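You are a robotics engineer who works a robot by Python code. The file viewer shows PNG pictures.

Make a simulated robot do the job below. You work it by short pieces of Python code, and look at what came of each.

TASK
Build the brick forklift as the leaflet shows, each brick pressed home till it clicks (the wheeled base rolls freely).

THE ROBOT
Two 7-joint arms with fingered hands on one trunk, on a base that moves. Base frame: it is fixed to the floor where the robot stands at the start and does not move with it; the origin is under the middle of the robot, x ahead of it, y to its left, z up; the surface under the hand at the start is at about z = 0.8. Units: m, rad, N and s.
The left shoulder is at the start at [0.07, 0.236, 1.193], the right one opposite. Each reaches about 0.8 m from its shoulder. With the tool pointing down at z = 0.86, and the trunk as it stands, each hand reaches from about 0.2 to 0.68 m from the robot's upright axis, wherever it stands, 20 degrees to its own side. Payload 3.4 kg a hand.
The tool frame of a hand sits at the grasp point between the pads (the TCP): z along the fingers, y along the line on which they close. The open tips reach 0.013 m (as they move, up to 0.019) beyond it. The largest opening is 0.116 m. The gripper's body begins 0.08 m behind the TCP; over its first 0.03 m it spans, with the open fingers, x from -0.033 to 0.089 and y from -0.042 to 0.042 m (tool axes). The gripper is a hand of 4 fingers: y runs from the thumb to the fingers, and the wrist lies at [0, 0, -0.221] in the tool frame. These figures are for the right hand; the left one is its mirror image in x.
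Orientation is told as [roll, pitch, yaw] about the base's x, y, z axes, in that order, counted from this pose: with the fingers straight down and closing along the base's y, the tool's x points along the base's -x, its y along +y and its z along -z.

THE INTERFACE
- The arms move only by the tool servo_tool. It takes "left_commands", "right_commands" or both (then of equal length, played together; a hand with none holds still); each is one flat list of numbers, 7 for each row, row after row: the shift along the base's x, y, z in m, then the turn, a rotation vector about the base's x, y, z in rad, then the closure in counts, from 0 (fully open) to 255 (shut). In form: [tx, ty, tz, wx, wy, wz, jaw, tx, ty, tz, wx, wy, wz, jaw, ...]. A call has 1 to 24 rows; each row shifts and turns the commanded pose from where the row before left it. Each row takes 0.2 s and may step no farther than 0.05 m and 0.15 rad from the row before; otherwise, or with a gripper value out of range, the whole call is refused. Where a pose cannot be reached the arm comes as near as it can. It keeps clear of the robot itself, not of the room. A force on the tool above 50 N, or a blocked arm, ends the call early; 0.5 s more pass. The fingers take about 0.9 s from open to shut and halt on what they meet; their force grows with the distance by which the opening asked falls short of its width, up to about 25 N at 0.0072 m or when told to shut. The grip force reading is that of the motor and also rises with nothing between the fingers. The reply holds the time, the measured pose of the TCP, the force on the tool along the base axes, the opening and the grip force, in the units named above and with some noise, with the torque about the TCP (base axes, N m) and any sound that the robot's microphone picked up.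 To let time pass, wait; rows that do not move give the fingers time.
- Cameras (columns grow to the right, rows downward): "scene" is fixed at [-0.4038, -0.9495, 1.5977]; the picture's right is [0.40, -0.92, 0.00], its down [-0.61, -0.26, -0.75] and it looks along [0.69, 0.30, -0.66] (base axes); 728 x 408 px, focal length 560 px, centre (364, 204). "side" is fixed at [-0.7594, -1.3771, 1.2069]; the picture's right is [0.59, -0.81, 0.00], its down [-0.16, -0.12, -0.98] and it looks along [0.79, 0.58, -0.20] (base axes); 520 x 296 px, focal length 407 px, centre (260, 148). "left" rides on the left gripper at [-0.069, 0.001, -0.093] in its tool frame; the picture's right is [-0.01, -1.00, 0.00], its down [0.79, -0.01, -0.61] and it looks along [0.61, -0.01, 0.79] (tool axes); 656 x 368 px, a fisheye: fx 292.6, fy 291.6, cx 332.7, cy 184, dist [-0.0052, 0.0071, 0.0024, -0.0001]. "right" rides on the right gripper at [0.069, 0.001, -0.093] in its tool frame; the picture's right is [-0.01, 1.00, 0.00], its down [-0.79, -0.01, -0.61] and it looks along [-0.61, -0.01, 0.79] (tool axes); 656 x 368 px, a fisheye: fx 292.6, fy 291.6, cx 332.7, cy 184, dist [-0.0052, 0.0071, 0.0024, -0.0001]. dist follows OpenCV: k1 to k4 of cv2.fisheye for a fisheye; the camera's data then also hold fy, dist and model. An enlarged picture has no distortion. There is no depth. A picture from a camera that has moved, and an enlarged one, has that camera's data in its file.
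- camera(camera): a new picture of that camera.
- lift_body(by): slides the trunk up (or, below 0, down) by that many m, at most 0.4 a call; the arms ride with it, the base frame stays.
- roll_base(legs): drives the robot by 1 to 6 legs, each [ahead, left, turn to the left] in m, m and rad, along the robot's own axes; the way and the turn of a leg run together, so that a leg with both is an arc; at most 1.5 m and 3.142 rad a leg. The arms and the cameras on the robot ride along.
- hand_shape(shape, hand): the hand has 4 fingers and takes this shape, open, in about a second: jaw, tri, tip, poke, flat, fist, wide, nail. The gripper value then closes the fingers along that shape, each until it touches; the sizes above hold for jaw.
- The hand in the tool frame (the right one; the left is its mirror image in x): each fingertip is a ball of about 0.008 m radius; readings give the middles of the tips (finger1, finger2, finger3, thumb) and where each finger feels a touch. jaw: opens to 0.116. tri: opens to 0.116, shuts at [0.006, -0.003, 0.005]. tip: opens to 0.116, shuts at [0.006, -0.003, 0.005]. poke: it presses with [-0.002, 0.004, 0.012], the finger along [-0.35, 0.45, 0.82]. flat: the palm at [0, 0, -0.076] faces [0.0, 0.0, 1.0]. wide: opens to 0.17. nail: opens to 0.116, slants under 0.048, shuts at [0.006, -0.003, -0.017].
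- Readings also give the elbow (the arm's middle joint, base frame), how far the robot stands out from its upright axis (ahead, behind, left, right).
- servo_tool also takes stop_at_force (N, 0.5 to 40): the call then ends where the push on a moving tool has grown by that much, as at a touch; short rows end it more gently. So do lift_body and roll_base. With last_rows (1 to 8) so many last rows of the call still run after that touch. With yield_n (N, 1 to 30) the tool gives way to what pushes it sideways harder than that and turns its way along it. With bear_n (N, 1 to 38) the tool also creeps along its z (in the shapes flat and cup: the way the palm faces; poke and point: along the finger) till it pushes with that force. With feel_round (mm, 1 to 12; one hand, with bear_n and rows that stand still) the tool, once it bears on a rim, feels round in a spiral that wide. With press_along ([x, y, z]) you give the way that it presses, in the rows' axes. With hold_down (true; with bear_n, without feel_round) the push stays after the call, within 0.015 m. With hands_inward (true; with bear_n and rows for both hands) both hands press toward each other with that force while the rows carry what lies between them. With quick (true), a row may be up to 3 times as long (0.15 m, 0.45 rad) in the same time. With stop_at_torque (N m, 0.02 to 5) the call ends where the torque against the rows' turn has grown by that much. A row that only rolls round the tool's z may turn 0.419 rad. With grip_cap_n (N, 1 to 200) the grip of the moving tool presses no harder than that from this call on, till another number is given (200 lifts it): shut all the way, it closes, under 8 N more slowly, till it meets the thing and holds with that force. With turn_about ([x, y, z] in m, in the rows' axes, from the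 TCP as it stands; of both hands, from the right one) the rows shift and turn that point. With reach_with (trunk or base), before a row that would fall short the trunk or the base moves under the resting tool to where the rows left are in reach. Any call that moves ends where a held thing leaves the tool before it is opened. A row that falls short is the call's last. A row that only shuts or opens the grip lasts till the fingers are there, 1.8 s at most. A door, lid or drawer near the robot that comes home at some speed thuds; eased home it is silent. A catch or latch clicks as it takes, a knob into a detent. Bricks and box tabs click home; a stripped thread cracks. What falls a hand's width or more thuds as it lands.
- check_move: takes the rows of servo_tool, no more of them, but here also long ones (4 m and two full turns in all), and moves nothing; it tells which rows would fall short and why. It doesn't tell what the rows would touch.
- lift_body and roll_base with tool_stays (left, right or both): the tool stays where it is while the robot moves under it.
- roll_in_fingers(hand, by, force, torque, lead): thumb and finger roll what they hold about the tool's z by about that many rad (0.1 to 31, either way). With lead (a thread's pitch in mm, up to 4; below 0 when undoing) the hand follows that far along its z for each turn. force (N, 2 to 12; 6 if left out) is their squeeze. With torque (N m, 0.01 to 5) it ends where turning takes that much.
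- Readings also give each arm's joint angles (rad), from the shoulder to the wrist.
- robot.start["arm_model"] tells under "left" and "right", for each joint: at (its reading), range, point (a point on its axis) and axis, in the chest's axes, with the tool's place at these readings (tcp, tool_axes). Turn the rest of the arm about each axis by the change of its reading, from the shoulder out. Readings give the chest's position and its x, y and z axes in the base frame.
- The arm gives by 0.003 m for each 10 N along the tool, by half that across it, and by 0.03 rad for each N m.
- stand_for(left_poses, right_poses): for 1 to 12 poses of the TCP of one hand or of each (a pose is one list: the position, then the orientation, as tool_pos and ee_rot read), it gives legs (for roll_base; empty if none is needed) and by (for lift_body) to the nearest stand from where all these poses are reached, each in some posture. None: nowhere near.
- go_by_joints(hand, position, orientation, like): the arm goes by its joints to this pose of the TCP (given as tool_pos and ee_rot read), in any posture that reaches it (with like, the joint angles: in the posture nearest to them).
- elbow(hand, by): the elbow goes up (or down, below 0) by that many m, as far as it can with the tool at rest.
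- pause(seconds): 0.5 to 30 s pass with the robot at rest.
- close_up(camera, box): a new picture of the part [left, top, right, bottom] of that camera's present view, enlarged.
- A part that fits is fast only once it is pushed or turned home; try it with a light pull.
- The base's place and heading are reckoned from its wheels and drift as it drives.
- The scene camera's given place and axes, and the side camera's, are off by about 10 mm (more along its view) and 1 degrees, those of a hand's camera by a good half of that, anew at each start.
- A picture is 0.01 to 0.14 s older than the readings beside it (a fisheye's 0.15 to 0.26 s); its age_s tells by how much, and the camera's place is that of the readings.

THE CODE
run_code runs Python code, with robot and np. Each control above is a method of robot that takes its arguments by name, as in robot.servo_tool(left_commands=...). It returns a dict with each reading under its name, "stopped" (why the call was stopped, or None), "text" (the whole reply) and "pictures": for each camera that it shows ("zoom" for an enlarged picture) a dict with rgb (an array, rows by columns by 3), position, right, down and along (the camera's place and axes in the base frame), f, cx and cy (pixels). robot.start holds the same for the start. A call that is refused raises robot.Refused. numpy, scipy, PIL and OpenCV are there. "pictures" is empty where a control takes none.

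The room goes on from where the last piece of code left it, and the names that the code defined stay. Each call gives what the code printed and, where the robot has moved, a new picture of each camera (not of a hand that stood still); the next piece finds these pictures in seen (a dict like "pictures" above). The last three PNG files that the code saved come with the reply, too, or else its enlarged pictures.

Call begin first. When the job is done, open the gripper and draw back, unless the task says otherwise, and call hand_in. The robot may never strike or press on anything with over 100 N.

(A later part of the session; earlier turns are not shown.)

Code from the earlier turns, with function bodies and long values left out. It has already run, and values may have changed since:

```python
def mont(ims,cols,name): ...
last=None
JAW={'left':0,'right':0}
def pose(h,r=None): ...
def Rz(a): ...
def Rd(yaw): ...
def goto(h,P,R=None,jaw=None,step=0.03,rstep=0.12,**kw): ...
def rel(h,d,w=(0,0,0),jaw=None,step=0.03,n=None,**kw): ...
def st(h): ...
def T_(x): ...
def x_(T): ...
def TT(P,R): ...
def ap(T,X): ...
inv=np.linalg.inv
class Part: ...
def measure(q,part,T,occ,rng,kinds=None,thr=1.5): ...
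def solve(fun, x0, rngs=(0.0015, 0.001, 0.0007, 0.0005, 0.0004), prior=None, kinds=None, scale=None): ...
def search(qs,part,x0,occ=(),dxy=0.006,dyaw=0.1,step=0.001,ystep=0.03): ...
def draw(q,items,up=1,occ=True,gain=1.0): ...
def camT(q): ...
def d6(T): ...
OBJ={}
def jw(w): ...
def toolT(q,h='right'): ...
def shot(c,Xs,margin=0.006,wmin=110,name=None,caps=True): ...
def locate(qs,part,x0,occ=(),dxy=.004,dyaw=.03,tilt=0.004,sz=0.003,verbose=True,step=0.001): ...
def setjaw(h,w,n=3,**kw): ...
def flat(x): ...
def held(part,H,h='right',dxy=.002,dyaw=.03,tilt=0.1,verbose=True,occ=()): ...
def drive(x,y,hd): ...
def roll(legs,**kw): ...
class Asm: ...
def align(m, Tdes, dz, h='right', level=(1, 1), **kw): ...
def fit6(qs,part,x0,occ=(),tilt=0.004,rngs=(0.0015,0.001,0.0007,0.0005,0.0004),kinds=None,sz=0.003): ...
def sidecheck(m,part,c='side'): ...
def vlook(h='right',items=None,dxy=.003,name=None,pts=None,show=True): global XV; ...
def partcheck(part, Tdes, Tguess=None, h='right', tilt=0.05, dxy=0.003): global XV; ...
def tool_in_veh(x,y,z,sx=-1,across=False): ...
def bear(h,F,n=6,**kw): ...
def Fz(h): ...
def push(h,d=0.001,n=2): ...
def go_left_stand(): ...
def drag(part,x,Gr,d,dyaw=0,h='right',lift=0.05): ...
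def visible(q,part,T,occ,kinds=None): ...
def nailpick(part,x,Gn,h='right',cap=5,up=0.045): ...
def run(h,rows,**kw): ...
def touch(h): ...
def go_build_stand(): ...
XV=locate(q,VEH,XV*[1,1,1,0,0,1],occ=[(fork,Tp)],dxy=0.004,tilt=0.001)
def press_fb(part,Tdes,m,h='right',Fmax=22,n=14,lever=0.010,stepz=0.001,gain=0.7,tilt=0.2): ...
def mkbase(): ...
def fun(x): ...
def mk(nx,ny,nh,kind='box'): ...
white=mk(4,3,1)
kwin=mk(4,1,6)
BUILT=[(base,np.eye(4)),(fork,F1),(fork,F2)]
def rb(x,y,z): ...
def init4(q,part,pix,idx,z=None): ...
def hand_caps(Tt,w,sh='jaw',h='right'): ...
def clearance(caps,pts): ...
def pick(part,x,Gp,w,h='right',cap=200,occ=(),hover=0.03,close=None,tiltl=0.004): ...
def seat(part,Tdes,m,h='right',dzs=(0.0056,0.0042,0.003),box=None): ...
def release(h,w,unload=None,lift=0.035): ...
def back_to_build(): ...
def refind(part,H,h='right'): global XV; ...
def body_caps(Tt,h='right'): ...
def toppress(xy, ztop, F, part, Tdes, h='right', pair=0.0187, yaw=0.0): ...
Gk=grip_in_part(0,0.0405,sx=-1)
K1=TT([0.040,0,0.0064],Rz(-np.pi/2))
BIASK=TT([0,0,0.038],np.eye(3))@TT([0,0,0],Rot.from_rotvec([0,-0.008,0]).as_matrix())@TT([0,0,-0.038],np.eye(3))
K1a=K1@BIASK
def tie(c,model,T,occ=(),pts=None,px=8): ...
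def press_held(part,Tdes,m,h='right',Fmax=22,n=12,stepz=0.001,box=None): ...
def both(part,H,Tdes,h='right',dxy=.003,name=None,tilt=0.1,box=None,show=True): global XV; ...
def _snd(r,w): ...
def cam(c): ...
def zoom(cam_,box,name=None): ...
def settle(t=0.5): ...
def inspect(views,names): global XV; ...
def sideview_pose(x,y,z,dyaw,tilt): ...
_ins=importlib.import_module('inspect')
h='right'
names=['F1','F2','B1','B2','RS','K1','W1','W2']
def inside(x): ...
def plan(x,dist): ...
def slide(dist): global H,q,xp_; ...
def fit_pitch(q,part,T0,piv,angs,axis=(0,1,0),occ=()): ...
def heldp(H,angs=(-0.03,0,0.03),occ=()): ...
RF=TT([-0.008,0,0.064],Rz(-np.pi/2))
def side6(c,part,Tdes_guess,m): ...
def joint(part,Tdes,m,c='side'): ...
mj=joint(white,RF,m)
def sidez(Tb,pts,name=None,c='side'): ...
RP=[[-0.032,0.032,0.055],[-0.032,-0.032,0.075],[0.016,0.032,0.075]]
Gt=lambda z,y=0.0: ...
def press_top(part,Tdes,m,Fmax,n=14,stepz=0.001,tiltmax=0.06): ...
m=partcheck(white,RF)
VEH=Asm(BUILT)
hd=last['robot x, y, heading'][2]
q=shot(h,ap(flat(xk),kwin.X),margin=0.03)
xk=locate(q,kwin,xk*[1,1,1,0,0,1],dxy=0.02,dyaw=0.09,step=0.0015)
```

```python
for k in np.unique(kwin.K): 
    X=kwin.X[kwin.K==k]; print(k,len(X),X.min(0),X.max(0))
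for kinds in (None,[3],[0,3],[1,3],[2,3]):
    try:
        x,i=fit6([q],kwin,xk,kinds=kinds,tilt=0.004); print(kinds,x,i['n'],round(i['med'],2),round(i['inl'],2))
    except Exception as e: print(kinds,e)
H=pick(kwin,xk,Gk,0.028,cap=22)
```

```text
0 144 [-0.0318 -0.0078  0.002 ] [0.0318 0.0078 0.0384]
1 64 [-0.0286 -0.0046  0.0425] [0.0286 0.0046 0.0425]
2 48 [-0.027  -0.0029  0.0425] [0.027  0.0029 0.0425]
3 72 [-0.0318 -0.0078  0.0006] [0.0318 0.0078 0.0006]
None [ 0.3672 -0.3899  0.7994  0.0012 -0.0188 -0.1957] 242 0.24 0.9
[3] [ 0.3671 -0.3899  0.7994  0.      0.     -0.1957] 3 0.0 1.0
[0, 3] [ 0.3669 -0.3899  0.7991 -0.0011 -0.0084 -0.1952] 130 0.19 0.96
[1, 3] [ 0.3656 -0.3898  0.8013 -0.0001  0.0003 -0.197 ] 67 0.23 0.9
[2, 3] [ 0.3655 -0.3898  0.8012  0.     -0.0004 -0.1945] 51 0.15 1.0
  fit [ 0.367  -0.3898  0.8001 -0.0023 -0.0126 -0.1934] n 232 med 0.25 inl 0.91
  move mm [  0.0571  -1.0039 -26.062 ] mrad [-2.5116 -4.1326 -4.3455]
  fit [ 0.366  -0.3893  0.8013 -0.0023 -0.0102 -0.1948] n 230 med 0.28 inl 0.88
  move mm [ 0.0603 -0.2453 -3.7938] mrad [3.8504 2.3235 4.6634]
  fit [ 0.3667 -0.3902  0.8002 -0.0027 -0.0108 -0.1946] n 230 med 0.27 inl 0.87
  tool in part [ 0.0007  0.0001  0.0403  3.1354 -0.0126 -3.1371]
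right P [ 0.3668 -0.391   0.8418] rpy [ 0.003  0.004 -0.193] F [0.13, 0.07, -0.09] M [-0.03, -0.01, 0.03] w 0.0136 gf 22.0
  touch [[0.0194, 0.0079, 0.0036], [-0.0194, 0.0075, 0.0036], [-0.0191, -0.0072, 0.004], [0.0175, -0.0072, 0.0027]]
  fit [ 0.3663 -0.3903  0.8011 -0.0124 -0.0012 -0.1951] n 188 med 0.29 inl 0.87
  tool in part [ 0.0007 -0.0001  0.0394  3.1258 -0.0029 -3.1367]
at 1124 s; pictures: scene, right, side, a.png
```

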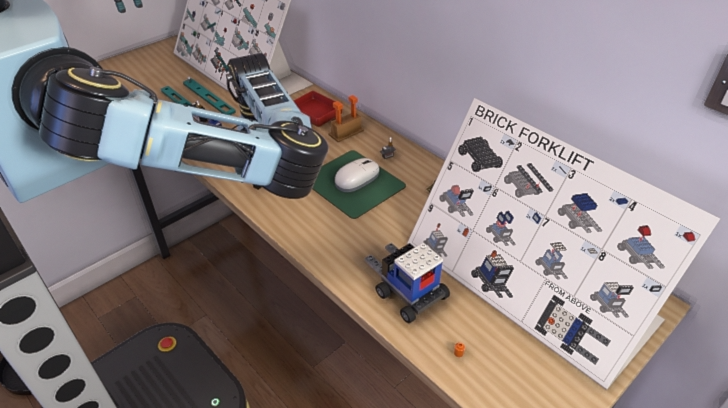

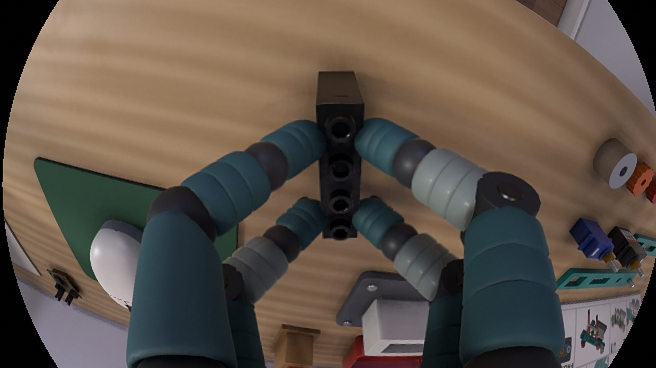

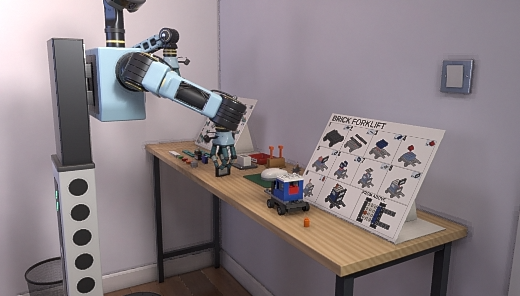

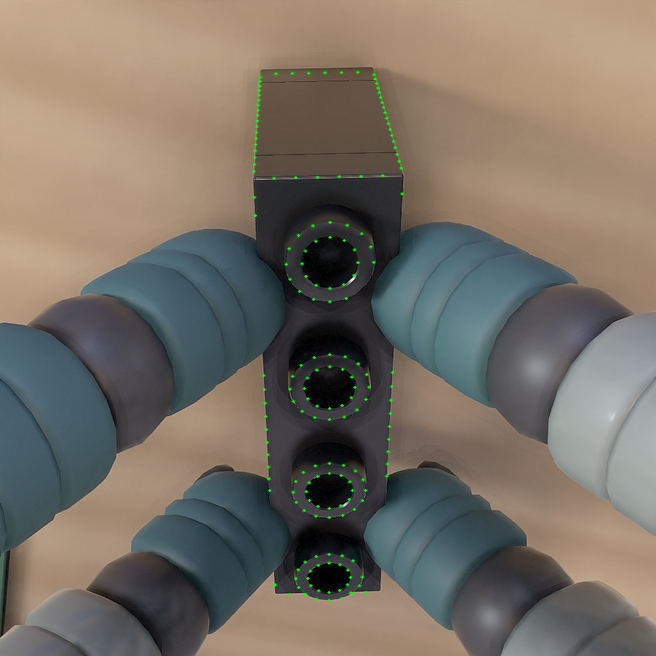

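```python
rel(h,[0,0,0.006],n=4); rel(h,[0,0,0.03],n=4); settle(); H,q=held(kwin,H); i0=draw(q,[(kwin,toolT(q,h)@H)],gain=1.8)
hd=last['robot x, y, heading'][2]
rel(h,[0,0,0.10],step=0.015)
goto(h,rb(0.40,-0.06,0.98),Rd(hd-0.1),step=0.015); settle()
back_to_build(); settle(); H,q=held(kwin,H); st(h); i1=draw(q,[(kwin,toolT(q,h)@H)],gain=1.8)
q=refind(kwin,H); mont([i0,i1,draw(q,[(VEH,T_(XV))],gain=1.4)],2,'a.png')
```

```text
fit [ 0.365  -0.3907  0.838  -0.0107  0.0033 -0.1971] n 199 med 0.25 inl 0.92
  in hand [ 1.9163  3.3809 -1.1111] mrad; tool in part [ 0.0009 -0.      0.0392  3.1277  0.0004 -3.1356]
robot [-0.1468, -0.5511, -0.411] None right_touch: [[0.0187, 0.0078, 0.0026], [-0.0188, 0.0084, 0.004], [-0.0197, -0.0071, 0.0041], [0.018, -0.0078, 0.003]]
  fit [ 0.1934 -0.7687  0.9409 -0.0152 -0.001  -0.5126] n 190 med 0.25 inl 0.91
  in hand [-0.0573  2.9567  7.2291] mrad; tool in part [0.001  0.0001 0.039  3.1277 0.0034 3.1404]
right P [ 0.1962 -0.768   0.9809] rpy [-0.002 -0.002 -0.515] F [0.0, -0.08, -0.08] M [0.02, 0.03, -0.01] w 0.0136 gf 21.9
  fit [ 0.1678 -0.7997  0.8328 -0.0014 -0.0002  1.0217] n 1117 med 0.25 inl 0.95
at 1133 s; pictures: scene, right, left, side, a.png
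```

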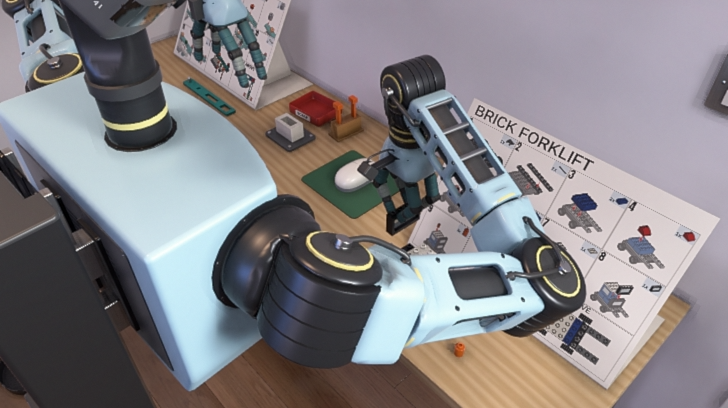

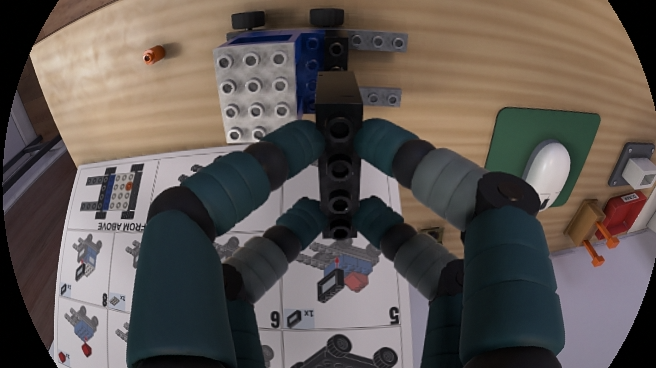

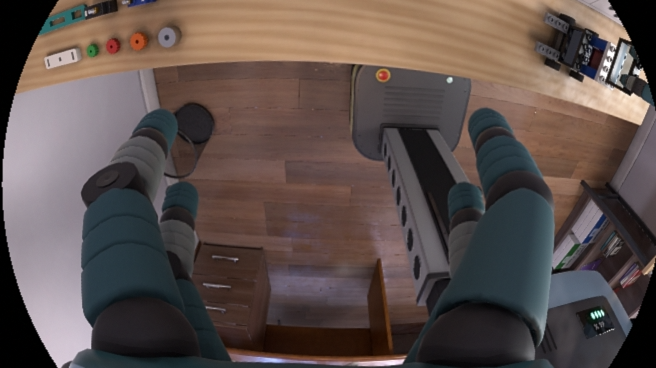

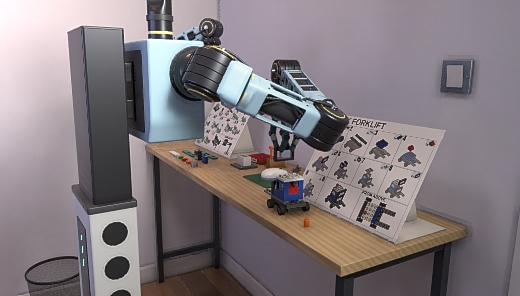

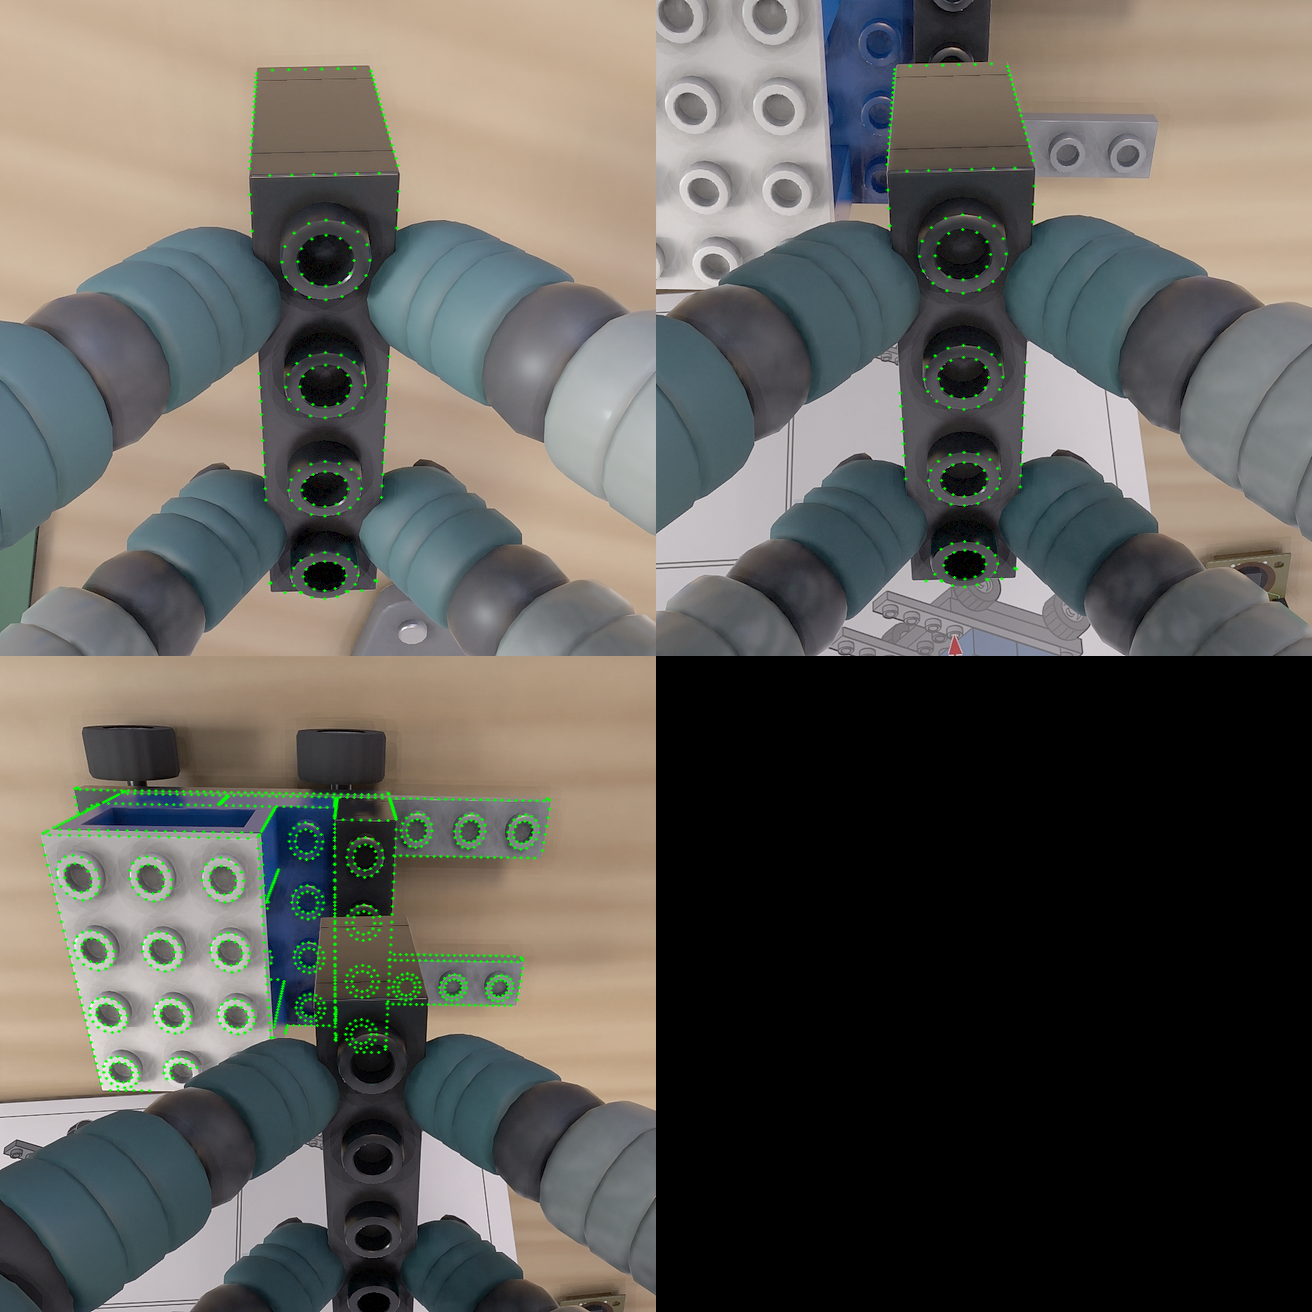

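```python
K2=TT([0.040,0,0.0448],Rz(-np.pi/2))
Td=K2@inv(H); print(clearance(hand_caps(Td,0.0136),VEH.X), clearance(hand_caps(Td,0.022),VEH.X))
Tw=flat(XV)@TT([0,0,0.035],np.eye(3))@K2@inv(H)
goto(h,Tw[:3,3],Tw[:3,:3],step=0.008,stop_at_force=3); settle()
m=both(kwin,H,K2,dxy=0.004)
align(m,K2,0.016,step=0.004,stop_at_force=3); settle(); m=both(kwin,m['H'],K2,show=False)
align(m,K2,0.008,step=0.002,stop_at_force=3); settle(); m=both(kwin,m['H'],K2,show=True)
zq=shot(h,ap(m['Tv'],np.array([[0.028,0.032,0.04],[0.052,0.032,0.056]])),margin=0.004,wmin=60)
try:
    q2=tie('side',VEH,m['Tv'],[(kwin,m['Tp'])],pts=np.r_[ap(m['Tv'],VEH.X),ap(m['Tp'],kwin.X)],px=20)
    mj=joint(kwin,K2,m); i3=mj['im2']
except Exception as e: print(e); i3=m['im']
mont([m['im'],draw(zq,[],gain=2.2),i3],2,'a.png')
```

```text
[23.1 71.7 23.  71.7  3.6 32.4  3.6 32.3] [24.8 74.2 24.7 74.2  0.7 33.5  0.7 33.4]
  fit [ 0.1867 -0.7642  0.9121  0.0039  0.0042 -0.5446] n 193 med 0.27 inl 0.91
  fit [ 0.1681 -0.798   0.8332  0.0007 -0.0023  1.0227] n 835 med 0.28 inl 0.96
  part off its seat (vehicle axes) mm [-1.23  1.79 34.09] mrad [ 3.6 -1.6  3.6]
  move mm [  2.0954   0.2768 -18.0825] mrad [-3.2129 -2.1885 -3.557 ]
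  part off its seat (vehicle axes) mm [ 0.76 -0.2  16.42] mrad [ 0.  -7.  -4.3]
  move mm [-0.4118 -0.2926 -8.423 ] mrad [-6.0077  3.6082  4.3394]
  fit [ 0.1881 -0.7651  0.8859 -0.0054 -0.001  -0.5425] n 200 med 0.23 inl 0.91
  fit [ 0.168  -0.7994  0.833  -0.0013 -0.0005  1.0237] n 756 med 0.29 inl 0.95
  part off its seat (vehicle axes) mm [-0.26  0.6   8.14] mrad [0.3 5.9 4.7]
  tied side n 1218 med 0.55 inl 0.75
  tied side n 1218 med 0.58 inl 0.73
  side fit [ 0.0288  0.0181 -0.0109  0.0098 -0.0069  0.0158] 0.40585208600027034 0.8692307692307693
  joint: off seat mm [-0.37  0.34  7.93] mrad [-1.8  8.3  4.6] sd [0.11 0.13 0.11] med 0.36 inl 0.89
at 1139 s; pictures: scene, right, side, a.png
```

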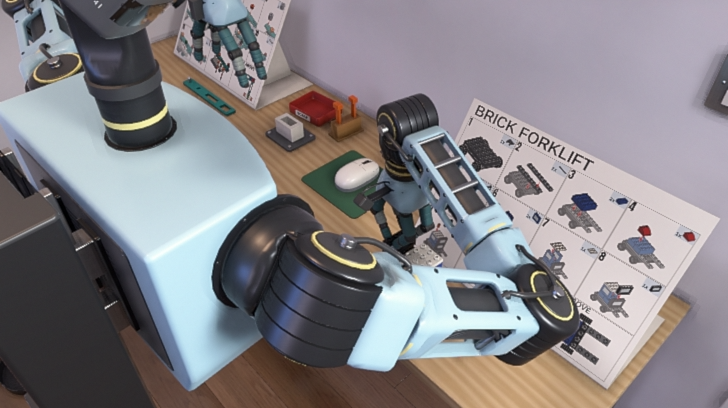

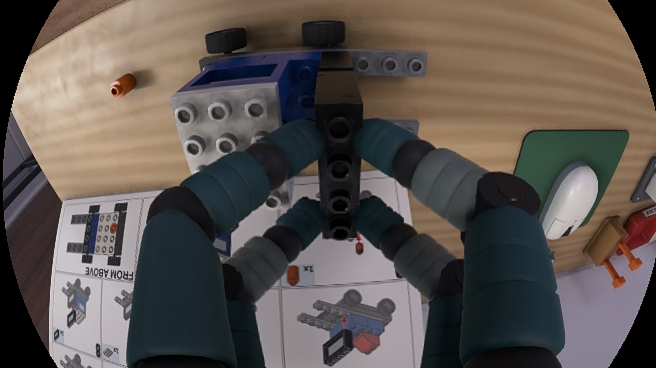

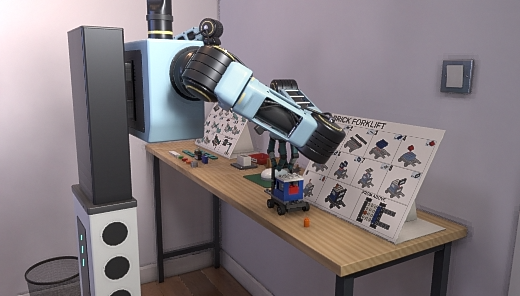

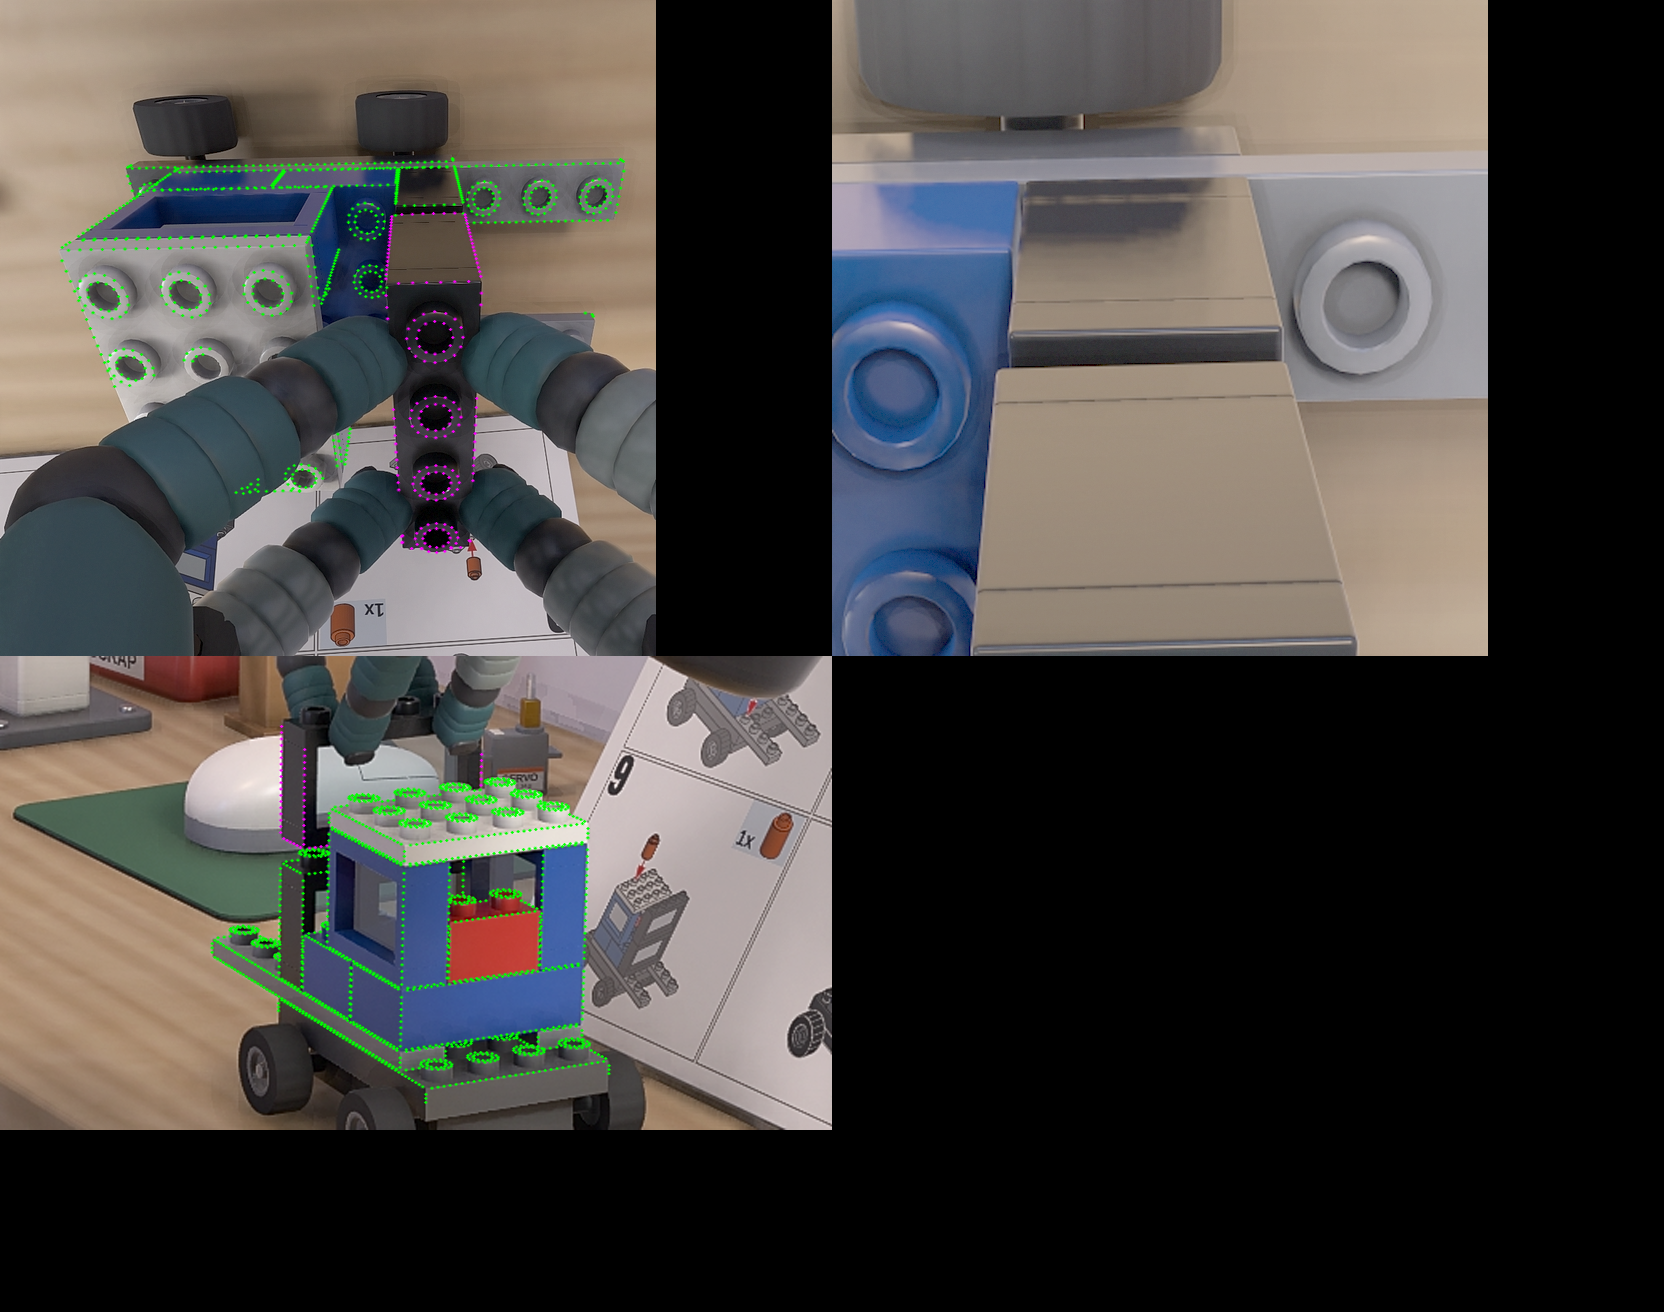

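```python
K2a=TT([0,-0.0001,0],np.eye(3))@K2
align(m,K2a,0.0058,step=0.001,stop_at_force=3); settle(0.8); m=both(kwin,m['H'],K2,show=False)
m=seat(kwin,K2a,m,dzs=(0.0048,0.0039,0.003,0.0026)); st(h); print(XV)
def kz(m):
    zq=shot(h,ap(m['Tv'],np.array([[0.028,0.032,0.04],[0.052,0.032,0.056]])),margin=0.004,wmin=60); return draw(zq,[],gain=2.0)
KP=[[0.048,0.032,0.03],[0.048,0.032,0.09],[0.0,0.0,0.075]]
mont([m['im'],kz(m),sidez(mj['Tb'],KP)],2,'a.png')
```

```text
move mm [ 0.6028 -0.3368 -2.3323] mrad [ 4.8746 -3.3228 -4.6497]
  part off its seat (vehicle axes) mm [ 0.02 -1.27  5.02] mrad [-12.8 -10.5   3.9]
  move mm [-1.0093  0.5858 -0.2222] mrad [ 0.0401  0.0119 -3.9289]
  part off its seat (vehicle axes) mm [ 0.16 -0.08  5.67] mrad [-14.9 -13.6   0.8]
   F [-0.1 -0.  -0.2]
  move mm [-0.1471 -0.089  -1.7753] mrad [ 0.0083  0.0036 -0.7576]
  part off its seat (vehicle axes) mm [0.07 0.31 3.85] mrad [-13.4 -15.3   3.5]
   F [-0.2  0.3  0.6]
  move mm [ 0.2261 -0.2188 -0.8473] mrad [ 0.0356  0.0137 -3.4937]
  part off its seat (vehicle axes) mm [-0.01  0.26  3.63] mrad [-10.3 -15.5   1.9]
   F [-0.4 -0.   0.8]
  move mm [ 0.2247 -0.1228 -1.0337] mrad [ 0.0176  0.01   -1.919 ]
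  part off its seat (vehicle axes) mm [-0.   0.3  3.4] mrad [ -7.6 -15.   -0.6]
   F [0.1 0.  2.8]
right P [ 0.1892 -0.7673  0.9201] rpy [ 0.008 -0.008 -0.566] F [0.1, 0.0, 2.83] M [0.02, 0.04, 0.01] w 0.0133 gf 21.8
[ 0.1691 -0.7984  0.8326 -0.0015 -0.0024  1.0179]
at 1147 s; pictures: scene, right, side, a.png
```

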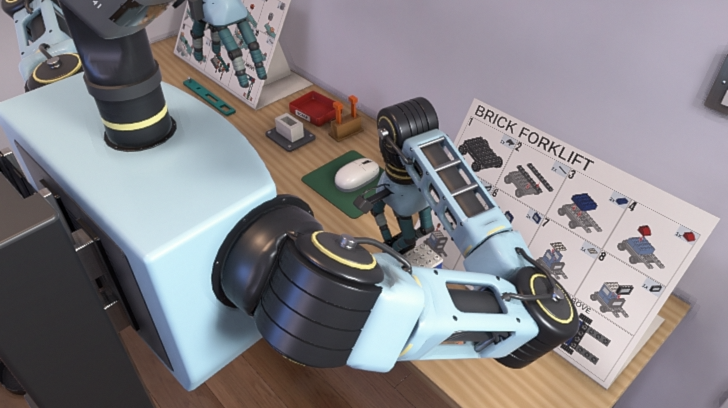

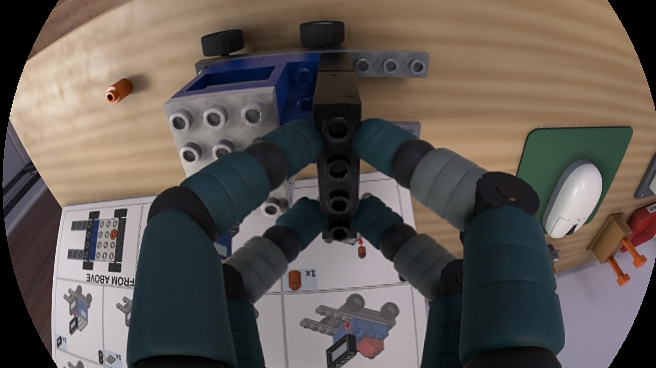

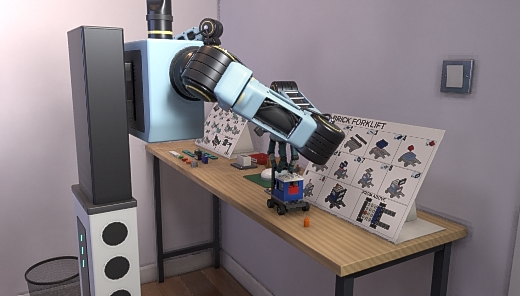

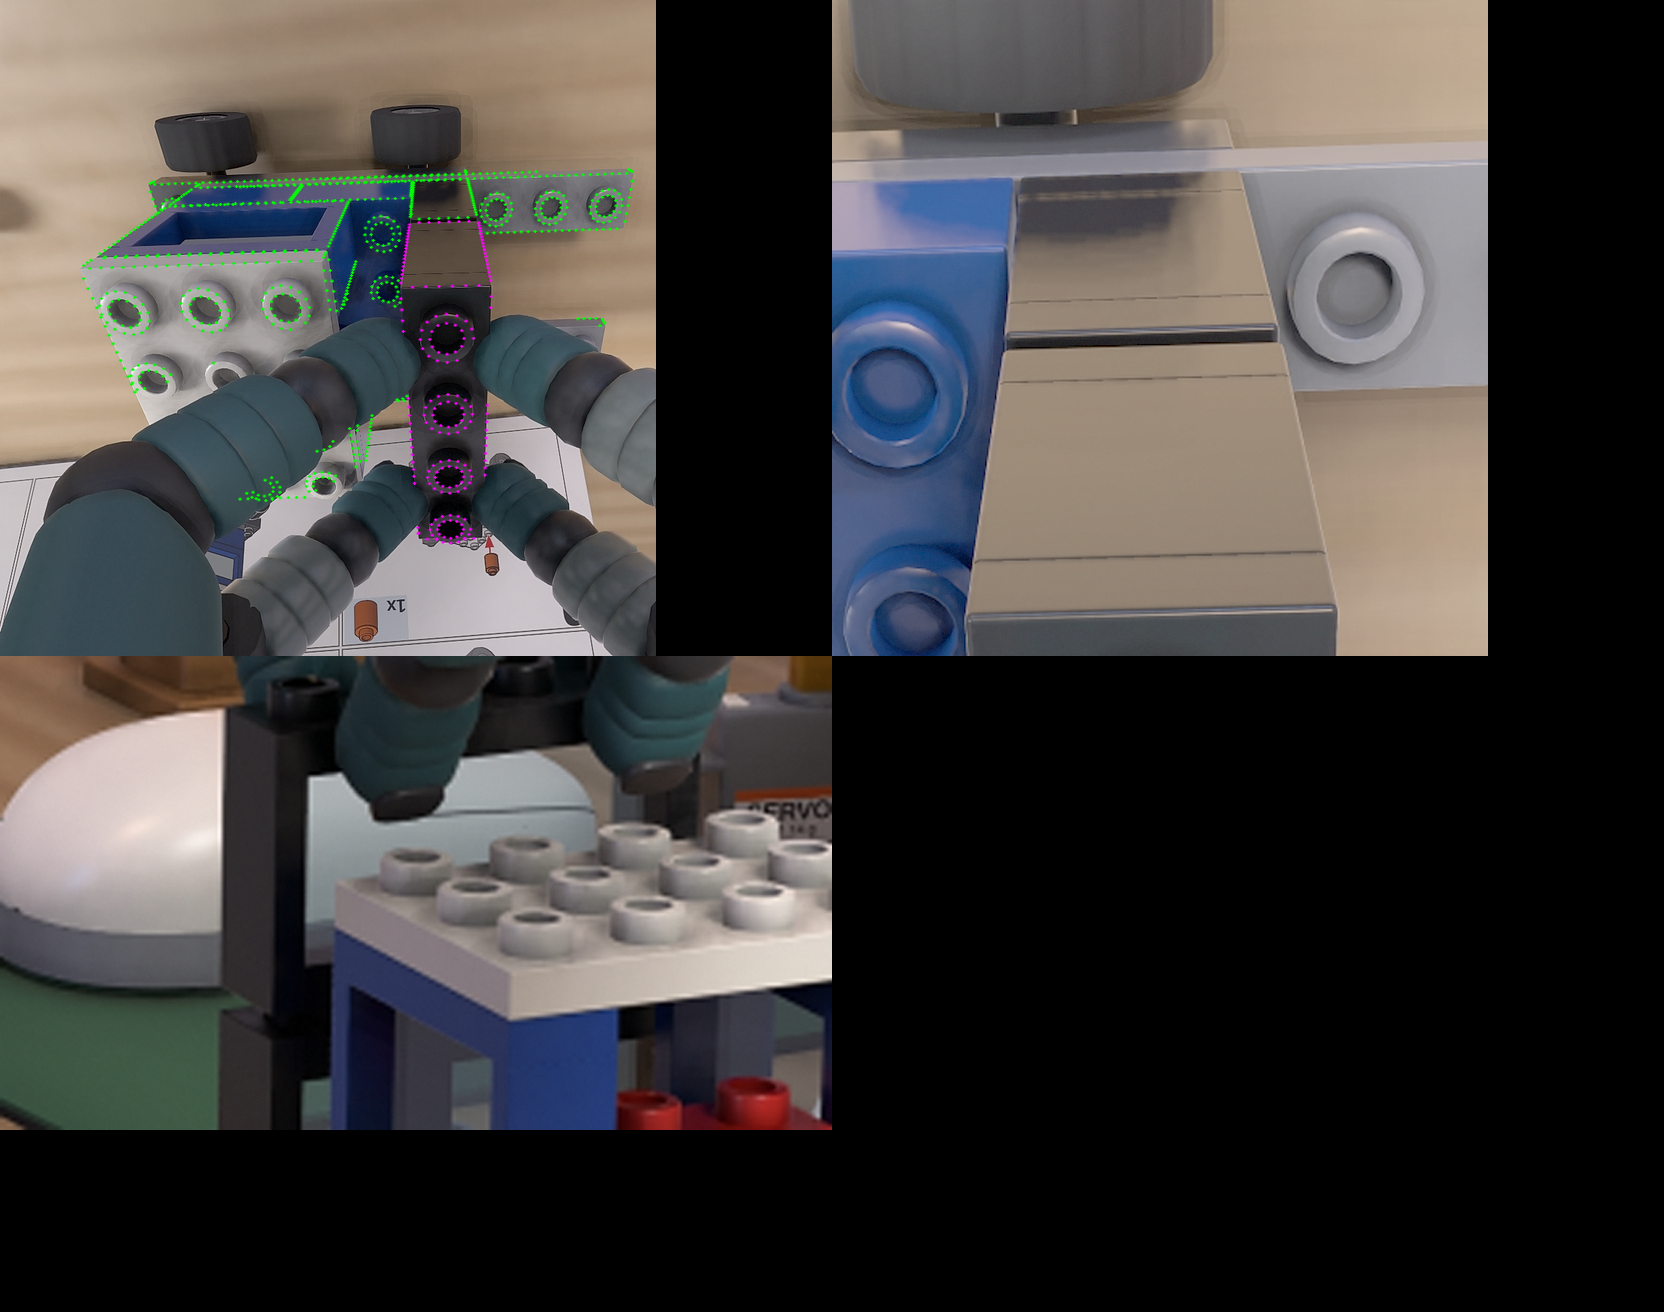

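```python
def both2(part,m,Tdes):
    global XV
    Tt=TT(*pose(h)); pts=np.r_[ap(T_(XV),VEH.X),ap(Tt@m['H'],part.X)]
    q=shot(h,pts,margin=0.003); Tt=toolT(q,h)
    xp=locate(q,part,x_(Tt@m['H']),tilt=0.1,dxy=.002,dyaw=.015,verbose=False); Tp=T_(xp)
    best=None
    A=inv(m['Tv'])@m['Tp']; Tg=Tp@inv(A)
    for x0 in (x_(Tg),XV.copy()):
        x0=x0.copy(); x0[3]=0
        xs=search([q],VEH,x0,[(part,Tp)],dxy=0.003,dyaw=0.015,ystep=0.015,step=0.001)
        x,i=fit6([q],VEH,xs,[(part,Tp)],tilt=np.array([0.004,0.08]))
        if best is None or i['inl']*i['n']>best[0]: best=(i['inl']*i['n'],x,i)
    XV=best[1]; Tv=T_(XV); e=d6(inv(Tdes)@inv(Tv)@Tp); e=np.r_[Tdes[:3,:3]@e[:3],Tdes[:3,:3]@e[3:]]
    print('  off seat mm',(e[:3]*1000).round(2),'mrad',(e[3:]*1000).round(1),'| veh',XV,'inl %.2f'%best[2]['inl'])
    return dict(q=q,Tt=Tt,Tp=Tp,Tv=Tv,H=inv(Tt)@Tp,e=e,im=draw(q,[(VEH,Tv),(part,Tp)],gain=1.4))
m=both2(kwin,m,K2); print(XV, T_(XV)[:3,0])
for k in range(8):
    r=run(h,[[0,0,-0.0004,0,0,0,JAW[h]]]*2+[[0,0,0,0,0,0,JAW[h]]]*4); c='click' in r['text'].lower()
    print(' F',np.round(last[h+'_mean force'],1),end='')
    m=both2(kwin,m,K2); pitch=-m['Tv'][2,0]; print('     nose down %.0f mrad'%(pitch*1000),'tool in part',x_(inv(m['H'])))
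    if c or pitch>0.025 or abs(m['e'][4])>0.05 or Fz(h)>12: break
mont([m['im'],kz(m),sidez(mj['Tb'],KP)],2,'a.png')
```

```text
off seat mm [-0.02  0.18  3.37] mrad [ -8.1 -14.5  -0.8] | veh [ 0.1691 -0.7984  0.8326 -0.0014 -0.0025  1.0178] inl 0.94
[ 0.1691 -0.7984  0.8326 -0.0014 -0.0025  1.0178] [0.5252 0.851  0.0025]
 F [0.2 0.  5.7]  off seat mm [0.02 0.17 3.17] mrad [ -6.9 -34.7  -0.5] | veh [ 0.1674 -0.7998  0.8347  0.0003  0.0226  1.0158] inl 0.94
     nose down 23 mrad tool in part [ 0.0012  0.0005  0.0384 -3.1378  0.0039  3.1345]
 F [ 0.  -0.1  4.9]  off seat mm [-0.05  0.12  3.09] mrad [ -7.1 -39.8  -0.8] | veh [ 0.1673 -0.8     0.835   0.      0.0294  1.0149] inl 0.94
     nose down 29 mrad tool in part [ 0.0011  0.0005  0.0384 -3.1395  0.0034  3.1354]
at 1149 s; pictures: scene, side, a.png
```

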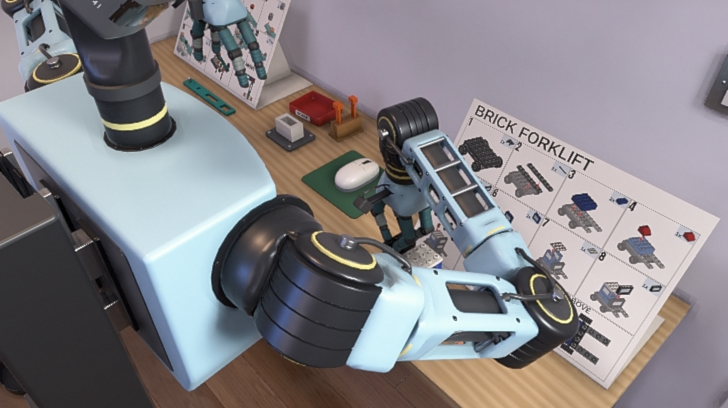

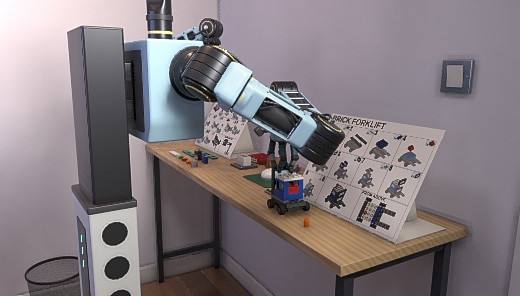

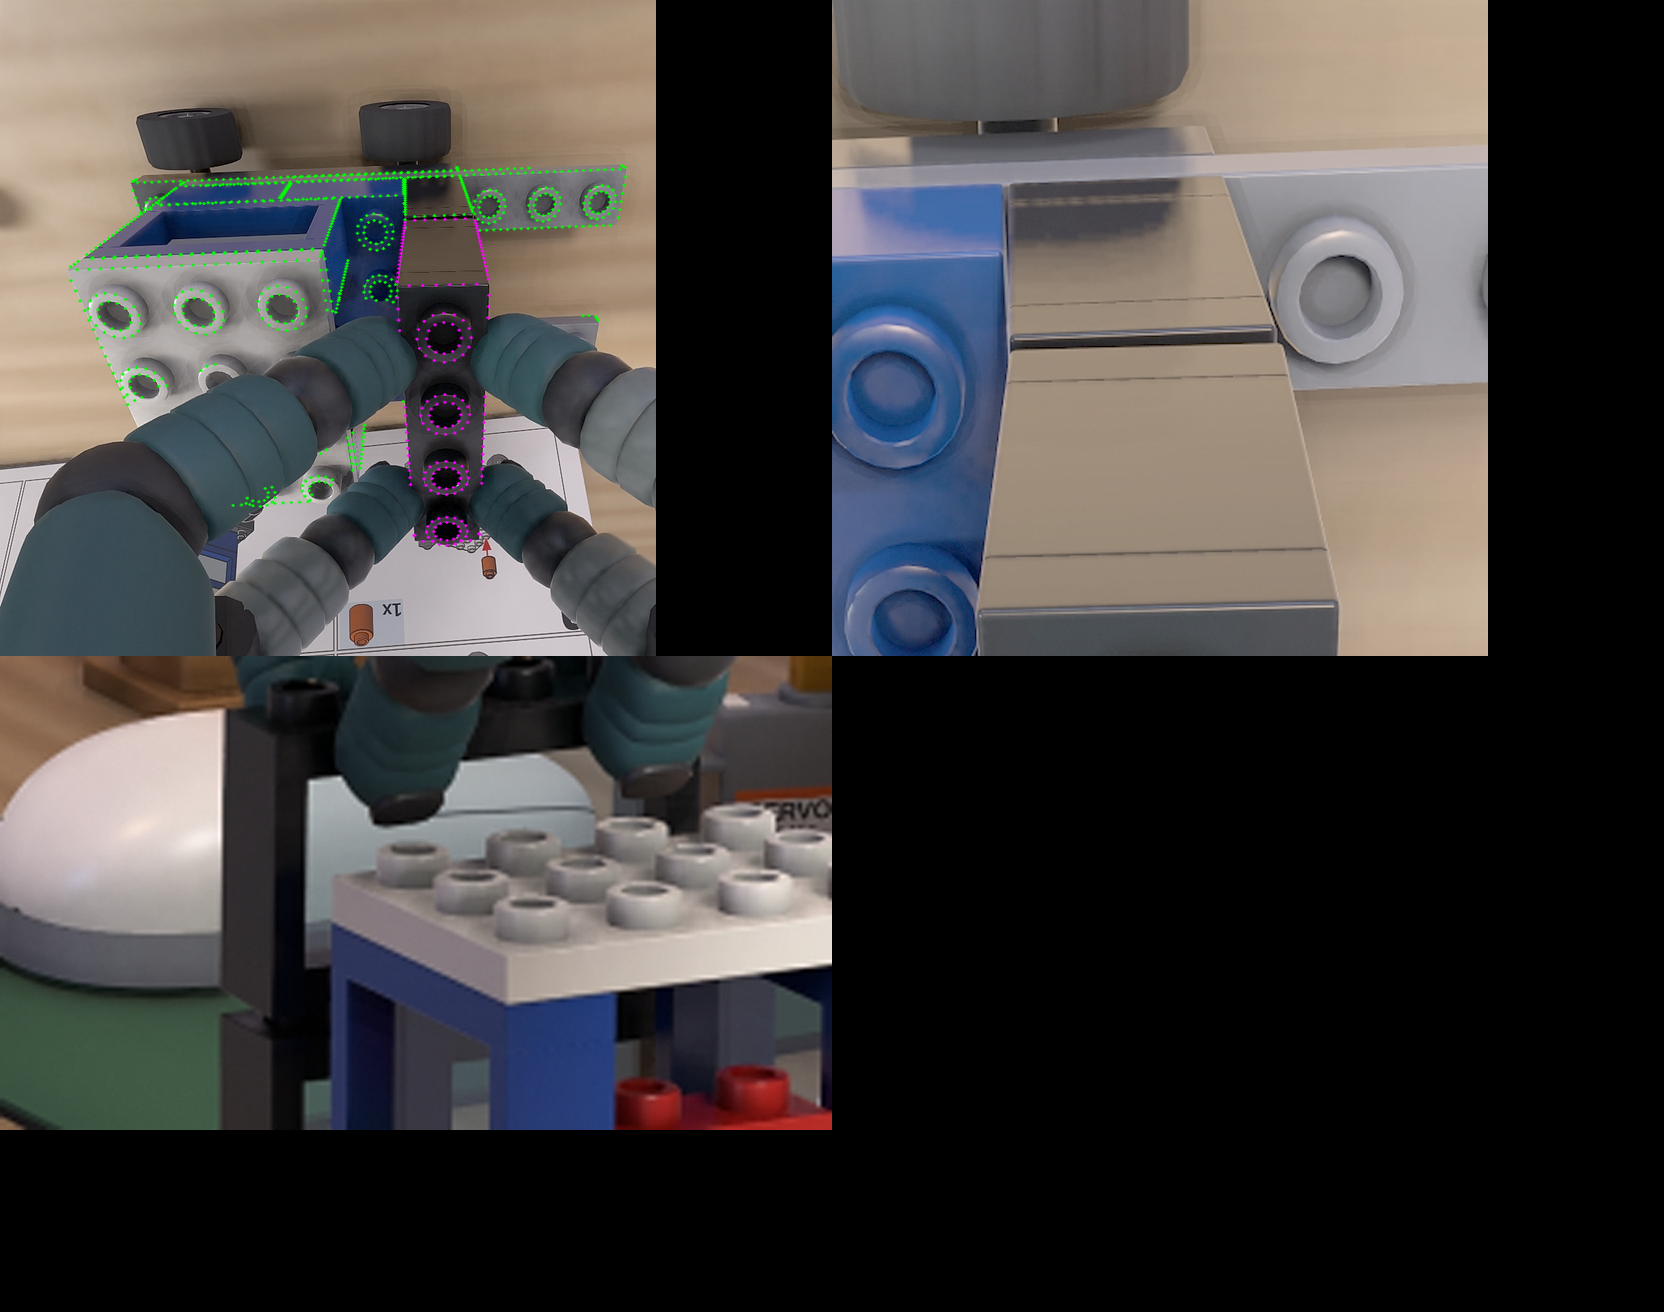

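```python
for k in range(5):
    run(h,[[0,0,0.0003,0,0,0,JAW[h]]]*2+[[0,0,0,0,0,0,JAW[h]]]*4); print(' F',np.round(last[h+'_mean force'],1),end=''); m=both2(kwin,m,K2)
    if Fz(h)<2.2: break
w0=last[h+'_gripper_width']
if abs(m['Tv'][2,0])<0.008:
    run(h,[[0,0,0,0,0,0,jw(v)] for v in (0.011,0.0145,0.018,0.0215,0.025,0.025,0.025)],grip_cap_n=200); settle(); touch(h); print(Fz(h))
    m=partcheck(kwin,K2,inv(m['Tv'])@m['Tp'])
    rel(h,[0,0,0.012],n=6,stop_at_force=3); rel(h,[0,0,0.025]); settle()
    m=partcheck(kwin,K2,inv(m['Tv'])@m['Tp'])
mont([m['im'],sidez(mj['Tb'],KP)],2,'a.png')
```

```text
F [0.3 0.1 5.1]  off seat mm [-0.01  0.13  3.12] mrad [ -7.1 -41.5  -0.6] | veh [ 0.1672 -0.8     0.8351  0.0001  0.0307  1.0145] inl 0.94
 F [ 0.8 -0.4  4.1]  off seat mm [0.01 0.19 3.16] mrad [ -6.4 -42.8  -0.5] | veh [ 0.1671 -0.8002  0.8349  0.0001  0.0277  1.0145] inl 0.94
 F [-0.6 -0.1  2.5]  off seat mm [0.02 0.19 3.15] mrad [ -6.9 -15.6  -0.1] | veh [ 0.1679 -0.7987  0.834   0.0003 -0.0011  1.0141] inl 0.94
 F [-0.6  0.4  2.3]  off seat mm [0.01 0.19 3.15] mrad [ -6.8 -13.3  -0.2] | veh [ 0.1679 -0.7988  0.834   0.     -0.0012  1.0144] inl 0.95
 F [-0.6  0.3  1.4]  off seat mm [0.04 0.2  3.2 ] mrad [ -7.7 -12.6  -0.6] | veh [ 0.168  -0.7987  0.834   0.0001 -0.001   1.0143] inl 0.94
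  touch None
-0.12
  off its seat mm [-0.01  0.14  3.11] mrad [-8.2 -6.4 -1.2] | n 839 230 inl 0.93 0.93
  off its seat mm [-0.02  0.15  3.16] mrad [-8.6 -6.3 -1.2] | n 864 230 inl 0.96 0.95
at 1161 s; pictures: scene, right, side, a.png
```

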